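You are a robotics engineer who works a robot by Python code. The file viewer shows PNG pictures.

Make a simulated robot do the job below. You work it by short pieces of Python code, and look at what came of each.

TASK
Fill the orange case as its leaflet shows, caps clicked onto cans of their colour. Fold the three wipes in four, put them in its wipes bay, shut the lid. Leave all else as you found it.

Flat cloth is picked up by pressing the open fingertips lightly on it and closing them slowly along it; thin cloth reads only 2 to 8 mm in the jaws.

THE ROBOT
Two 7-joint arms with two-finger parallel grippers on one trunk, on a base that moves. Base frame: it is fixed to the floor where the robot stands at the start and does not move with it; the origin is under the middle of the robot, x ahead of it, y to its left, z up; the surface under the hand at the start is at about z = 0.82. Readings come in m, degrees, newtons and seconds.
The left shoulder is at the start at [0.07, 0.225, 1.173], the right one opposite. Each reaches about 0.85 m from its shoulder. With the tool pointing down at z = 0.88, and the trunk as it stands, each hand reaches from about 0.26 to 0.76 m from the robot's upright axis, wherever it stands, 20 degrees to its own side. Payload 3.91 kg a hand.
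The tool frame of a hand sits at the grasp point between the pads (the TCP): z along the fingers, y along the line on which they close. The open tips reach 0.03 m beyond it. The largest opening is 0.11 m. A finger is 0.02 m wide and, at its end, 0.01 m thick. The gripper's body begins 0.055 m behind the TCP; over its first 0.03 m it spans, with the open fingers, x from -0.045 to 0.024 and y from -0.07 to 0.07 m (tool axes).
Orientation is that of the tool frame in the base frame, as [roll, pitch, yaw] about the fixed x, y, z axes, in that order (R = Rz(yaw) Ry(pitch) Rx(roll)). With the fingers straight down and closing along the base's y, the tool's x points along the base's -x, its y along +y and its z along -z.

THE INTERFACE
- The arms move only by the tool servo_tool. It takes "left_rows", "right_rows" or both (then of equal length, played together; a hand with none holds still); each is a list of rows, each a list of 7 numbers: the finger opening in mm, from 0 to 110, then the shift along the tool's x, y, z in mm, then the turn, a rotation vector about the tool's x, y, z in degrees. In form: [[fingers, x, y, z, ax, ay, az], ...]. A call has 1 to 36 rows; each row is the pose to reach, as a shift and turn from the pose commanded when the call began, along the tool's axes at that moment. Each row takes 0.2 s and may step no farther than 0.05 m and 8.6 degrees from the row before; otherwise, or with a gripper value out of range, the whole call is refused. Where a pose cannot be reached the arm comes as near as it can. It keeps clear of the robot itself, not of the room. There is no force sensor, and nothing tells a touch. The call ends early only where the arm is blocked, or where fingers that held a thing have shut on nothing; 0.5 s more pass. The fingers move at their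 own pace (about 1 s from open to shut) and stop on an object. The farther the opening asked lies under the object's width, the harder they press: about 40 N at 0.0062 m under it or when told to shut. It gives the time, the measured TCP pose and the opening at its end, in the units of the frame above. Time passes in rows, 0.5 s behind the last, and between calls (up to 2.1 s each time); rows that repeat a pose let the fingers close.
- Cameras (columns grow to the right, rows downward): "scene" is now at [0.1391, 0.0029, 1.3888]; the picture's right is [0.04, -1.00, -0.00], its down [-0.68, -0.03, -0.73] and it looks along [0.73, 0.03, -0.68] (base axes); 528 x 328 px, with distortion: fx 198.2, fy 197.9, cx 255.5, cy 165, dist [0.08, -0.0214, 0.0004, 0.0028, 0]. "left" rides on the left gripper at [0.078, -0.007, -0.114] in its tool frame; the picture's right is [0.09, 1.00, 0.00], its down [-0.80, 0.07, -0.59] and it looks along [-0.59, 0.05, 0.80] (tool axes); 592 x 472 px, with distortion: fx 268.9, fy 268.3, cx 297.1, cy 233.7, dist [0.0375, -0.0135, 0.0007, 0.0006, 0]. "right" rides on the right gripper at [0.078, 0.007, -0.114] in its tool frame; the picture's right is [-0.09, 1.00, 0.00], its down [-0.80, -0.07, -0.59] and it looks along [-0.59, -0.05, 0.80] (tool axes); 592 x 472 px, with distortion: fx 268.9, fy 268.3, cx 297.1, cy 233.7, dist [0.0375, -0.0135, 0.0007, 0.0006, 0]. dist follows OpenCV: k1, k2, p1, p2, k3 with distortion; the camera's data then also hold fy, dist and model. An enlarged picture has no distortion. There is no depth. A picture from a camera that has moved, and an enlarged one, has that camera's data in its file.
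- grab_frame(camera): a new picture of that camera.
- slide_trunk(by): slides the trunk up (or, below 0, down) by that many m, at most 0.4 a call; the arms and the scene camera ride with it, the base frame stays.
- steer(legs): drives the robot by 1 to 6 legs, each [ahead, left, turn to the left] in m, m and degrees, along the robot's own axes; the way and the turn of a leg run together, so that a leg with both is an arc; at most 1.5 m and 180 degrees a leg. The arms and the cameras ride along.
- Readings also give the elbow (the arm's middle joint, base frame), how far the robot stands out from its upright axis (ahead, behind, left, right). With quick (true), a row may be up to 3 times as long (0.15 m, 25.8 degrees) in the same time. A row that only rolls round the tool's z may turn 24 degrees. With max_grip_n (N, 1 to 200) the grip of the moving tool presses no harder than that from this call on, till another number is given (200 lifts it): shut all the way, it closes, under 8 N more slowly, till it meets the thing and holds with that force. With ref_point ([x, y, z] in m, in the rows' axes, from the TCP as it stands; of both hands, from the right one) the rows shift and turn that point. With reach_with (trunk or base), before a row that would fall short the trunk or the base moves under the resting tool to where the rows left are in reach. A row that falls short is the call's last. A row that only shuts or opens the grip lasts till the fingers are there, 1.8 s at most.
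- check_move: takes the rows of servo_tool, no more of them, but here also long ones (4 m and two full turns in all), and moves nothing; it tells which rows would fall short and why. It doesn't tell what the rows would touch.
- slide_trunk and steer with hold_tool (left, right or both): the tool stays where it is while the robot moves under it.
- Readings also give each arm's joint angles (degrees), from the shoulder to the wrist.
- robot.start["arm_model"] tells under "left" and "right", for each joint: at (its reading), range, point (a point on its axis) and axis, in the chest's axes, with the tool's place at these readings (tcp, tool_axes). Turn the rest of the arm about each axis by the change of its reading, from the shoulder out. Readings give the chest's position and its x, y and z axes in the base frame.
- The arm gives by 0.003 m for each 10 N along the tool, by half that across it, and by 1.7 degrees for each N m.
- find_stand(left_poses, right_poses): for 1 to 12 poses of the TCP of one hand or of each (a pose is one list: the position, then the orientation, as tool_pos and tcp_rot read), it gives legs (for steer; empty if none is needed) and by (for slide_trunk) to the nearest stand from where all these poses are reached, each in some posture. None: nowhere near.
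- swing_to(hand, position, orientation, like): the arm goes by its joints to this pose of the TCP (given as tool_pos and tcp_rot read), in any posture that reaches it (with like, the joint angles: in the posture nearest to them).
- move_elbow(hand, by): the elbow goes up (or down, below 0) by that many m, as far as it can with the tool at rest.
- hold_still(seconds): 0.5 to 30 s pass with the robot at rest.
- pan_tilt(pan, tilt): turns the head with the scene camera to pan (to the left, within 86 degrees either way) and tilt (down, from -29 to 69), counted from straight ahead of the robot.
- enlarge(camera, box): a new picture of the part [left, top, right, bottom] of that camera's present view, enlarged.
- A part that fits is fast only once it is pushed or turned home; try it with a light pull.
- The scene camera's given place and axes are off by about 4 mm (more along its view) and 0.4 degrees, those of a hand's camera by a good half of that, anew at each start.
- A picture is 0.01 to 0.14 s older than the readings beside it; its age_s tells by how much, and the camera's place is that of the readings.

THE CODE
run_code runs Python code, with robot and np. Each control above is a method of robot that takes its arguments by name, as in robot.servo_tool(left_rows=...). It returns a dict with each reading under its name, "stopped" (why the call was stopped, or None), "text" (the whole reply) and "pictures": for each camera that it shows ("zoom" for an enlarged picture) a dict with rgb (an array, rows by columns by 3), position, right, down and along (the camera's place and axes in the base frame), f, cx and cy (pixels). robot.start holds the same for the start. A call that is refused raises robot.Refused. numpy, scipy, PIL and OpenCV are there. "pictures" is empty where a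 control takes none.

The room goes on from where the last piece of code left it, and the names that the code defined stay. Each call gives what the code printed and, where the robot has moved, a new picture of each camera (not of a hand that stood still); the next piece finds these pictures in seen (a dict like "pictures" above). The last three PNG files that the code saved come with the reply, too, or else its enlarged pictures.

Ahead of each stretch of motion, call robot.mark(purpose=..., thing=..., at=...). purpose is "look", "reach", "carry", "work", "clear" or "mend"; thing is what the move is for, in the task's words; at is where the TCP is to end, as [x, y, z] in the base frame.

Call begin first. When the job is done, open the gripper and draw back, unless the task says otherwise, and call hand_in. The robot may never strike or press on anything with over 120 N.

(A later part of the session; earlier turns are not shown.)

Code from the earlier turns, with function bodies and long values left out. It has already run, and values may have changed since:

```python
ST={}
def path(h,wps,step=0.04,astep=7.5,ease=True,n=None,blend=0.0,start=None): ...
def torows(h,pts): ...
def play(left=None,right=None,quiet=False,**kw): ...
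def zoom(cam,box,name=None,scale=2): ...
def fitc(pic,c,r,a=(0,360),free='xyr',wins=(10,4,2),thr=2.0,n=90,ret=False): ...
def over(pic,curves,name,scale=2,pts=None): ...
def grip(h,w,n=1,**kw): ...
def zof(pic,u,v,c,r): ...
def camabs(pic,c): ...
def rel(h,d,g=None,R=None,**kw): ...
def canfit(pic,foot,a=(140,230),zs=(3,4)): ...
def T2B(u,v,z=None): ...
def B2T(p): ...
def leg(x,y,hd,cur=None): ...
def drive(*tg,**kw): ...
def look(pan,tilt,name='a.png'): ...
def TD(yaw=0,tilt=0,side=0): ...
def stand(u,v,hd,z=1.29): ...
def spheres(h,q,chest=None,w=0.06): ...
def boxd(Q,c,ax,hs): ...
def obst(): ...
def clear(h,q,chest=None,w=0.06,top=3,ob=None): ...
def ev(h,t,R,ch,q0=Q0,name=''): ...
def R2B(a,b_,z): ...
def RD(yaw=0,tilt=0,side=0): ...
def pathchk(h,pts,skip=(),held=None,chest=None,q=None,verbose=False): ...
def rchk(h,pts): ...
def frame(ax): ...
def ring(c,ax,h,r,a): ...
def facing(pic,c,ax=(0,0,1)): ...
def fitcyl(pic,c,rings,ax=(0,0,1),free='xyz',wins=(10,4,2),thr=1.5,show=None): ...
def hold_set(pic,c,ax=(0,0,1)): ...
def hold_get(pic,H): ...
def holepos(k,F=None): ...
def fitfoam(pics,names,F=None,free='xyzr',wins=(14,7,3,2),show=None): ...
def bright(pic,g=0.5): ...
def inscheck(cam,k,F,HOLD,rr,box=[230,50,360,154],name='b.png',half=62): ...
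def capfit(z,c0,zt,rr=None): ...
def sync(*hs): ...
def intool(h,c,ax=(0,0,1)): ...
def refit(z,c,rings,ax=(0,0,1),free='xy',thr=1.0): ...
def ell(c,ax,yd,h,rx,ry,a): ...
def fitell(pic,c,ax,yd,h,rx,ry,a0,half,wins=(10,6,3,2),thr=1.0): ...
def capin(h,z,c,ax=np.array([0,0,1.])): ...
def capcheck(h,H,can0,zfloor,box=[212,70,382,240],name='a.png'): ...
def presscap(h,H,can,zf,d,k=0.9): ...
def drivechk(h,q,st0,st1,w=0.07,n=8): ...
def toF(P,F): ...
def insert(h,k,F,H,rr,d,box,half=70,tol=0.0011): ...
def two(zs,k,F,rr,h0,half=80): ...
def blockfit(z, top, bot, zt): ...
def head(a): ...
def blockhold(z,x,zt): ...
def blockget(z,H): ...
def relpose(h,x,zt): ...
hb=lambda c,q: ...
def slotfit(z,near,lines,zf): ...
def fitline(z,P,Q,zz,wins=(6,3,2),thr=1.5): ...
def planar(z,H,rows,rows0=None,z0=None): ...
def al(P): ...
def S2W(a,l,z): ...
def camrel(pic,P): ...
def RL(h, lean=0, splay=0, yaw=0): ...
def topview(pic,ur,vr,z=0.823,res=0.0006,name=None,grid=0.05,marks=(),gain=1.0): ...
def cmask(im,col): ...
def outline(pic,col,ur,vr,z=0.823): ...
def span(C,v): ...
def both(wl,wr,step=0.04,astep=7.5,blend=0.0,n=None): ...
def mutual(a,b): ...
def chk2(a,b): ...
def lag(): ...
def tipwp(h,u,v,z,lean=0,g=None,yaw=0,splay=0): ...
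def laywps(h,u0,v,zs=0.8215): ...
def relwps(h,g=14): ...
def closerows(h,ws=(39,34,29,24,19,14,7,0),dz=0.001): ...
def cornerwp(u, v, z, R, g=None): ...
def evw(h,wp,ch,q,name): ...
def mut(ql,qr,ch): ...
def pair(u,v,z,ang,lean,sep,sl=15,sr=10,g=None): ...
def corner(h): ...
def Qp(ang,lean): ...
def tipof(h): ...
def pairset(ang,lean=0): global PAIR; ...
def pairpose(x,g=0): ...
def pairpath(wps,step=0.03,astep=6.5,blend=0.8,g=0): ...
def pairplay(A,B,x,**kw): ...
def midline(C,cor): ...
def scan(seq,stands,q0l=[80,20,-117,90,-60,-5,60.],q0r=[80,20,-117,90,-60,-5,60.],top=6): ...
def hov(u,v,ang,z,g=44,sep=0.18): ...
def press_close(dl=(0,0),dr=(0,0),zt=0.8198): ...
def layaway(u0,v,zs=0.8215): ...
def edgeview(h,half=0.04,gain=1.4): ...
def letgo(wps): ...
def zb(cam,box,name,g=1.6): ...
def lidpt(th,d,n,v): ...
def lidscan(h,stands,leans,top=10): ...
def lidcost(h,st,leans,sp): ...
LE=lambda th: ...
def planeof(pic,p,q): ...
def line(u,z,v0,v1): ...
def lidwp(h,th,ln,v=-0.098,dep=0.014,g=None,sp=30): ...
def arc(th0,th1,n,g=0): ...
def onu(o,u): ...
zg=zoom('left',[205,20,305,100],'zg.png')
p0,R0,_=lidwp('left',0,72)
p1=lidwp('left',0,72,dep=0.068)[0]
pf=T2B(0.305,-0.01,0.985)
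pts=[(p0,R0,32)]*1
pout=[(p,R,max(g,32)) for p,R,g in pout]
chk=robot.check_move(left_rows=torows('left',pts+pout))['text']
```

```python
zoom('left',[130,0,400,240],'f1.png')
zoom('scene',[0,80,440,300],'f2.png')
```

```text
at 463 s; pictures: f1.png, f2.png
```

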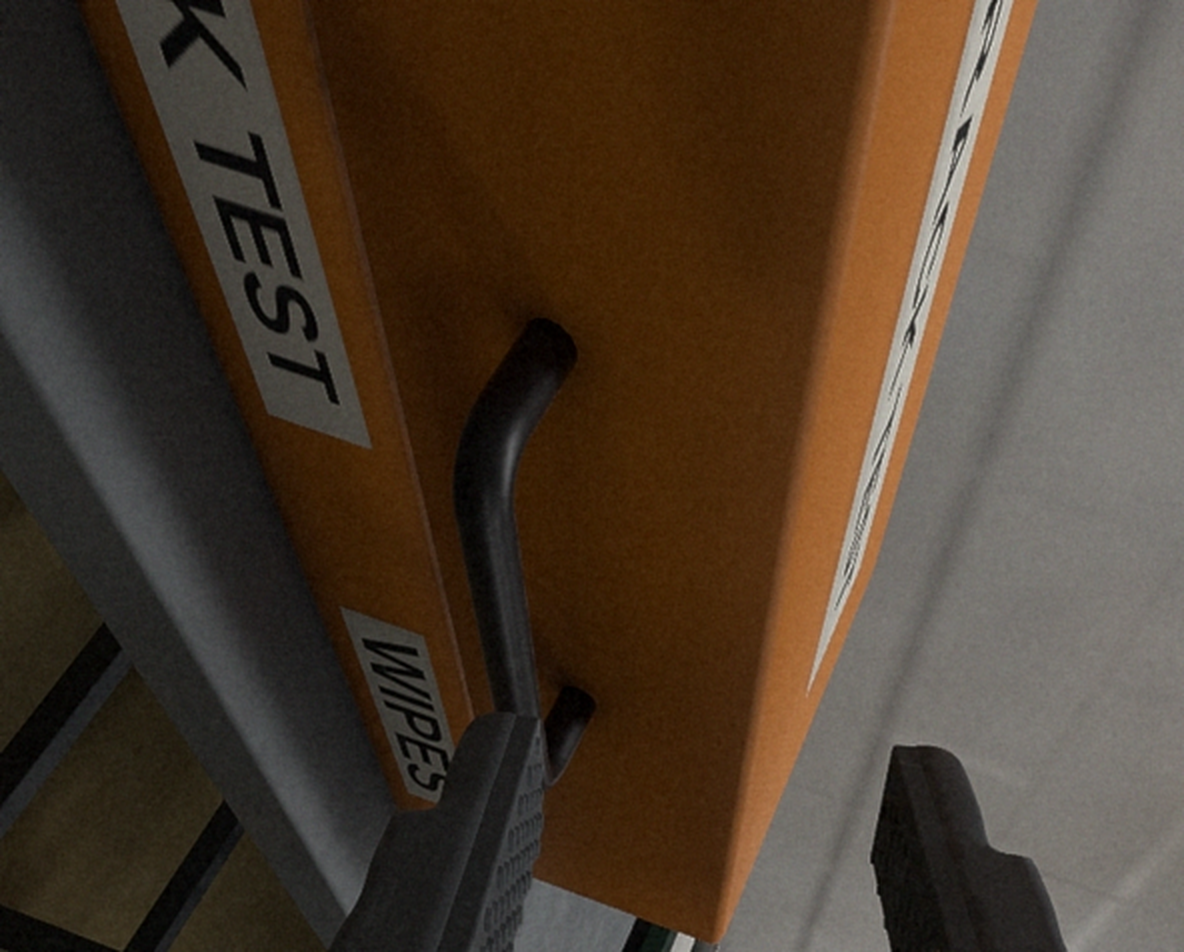

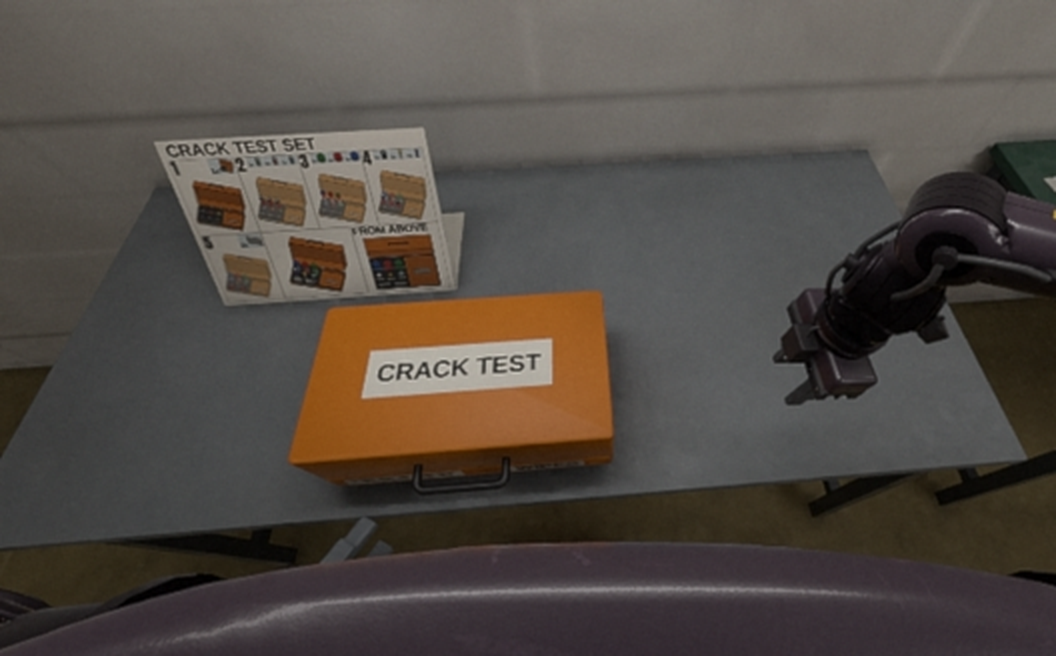

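Request:
hand_in()

```text
Handed in.
```

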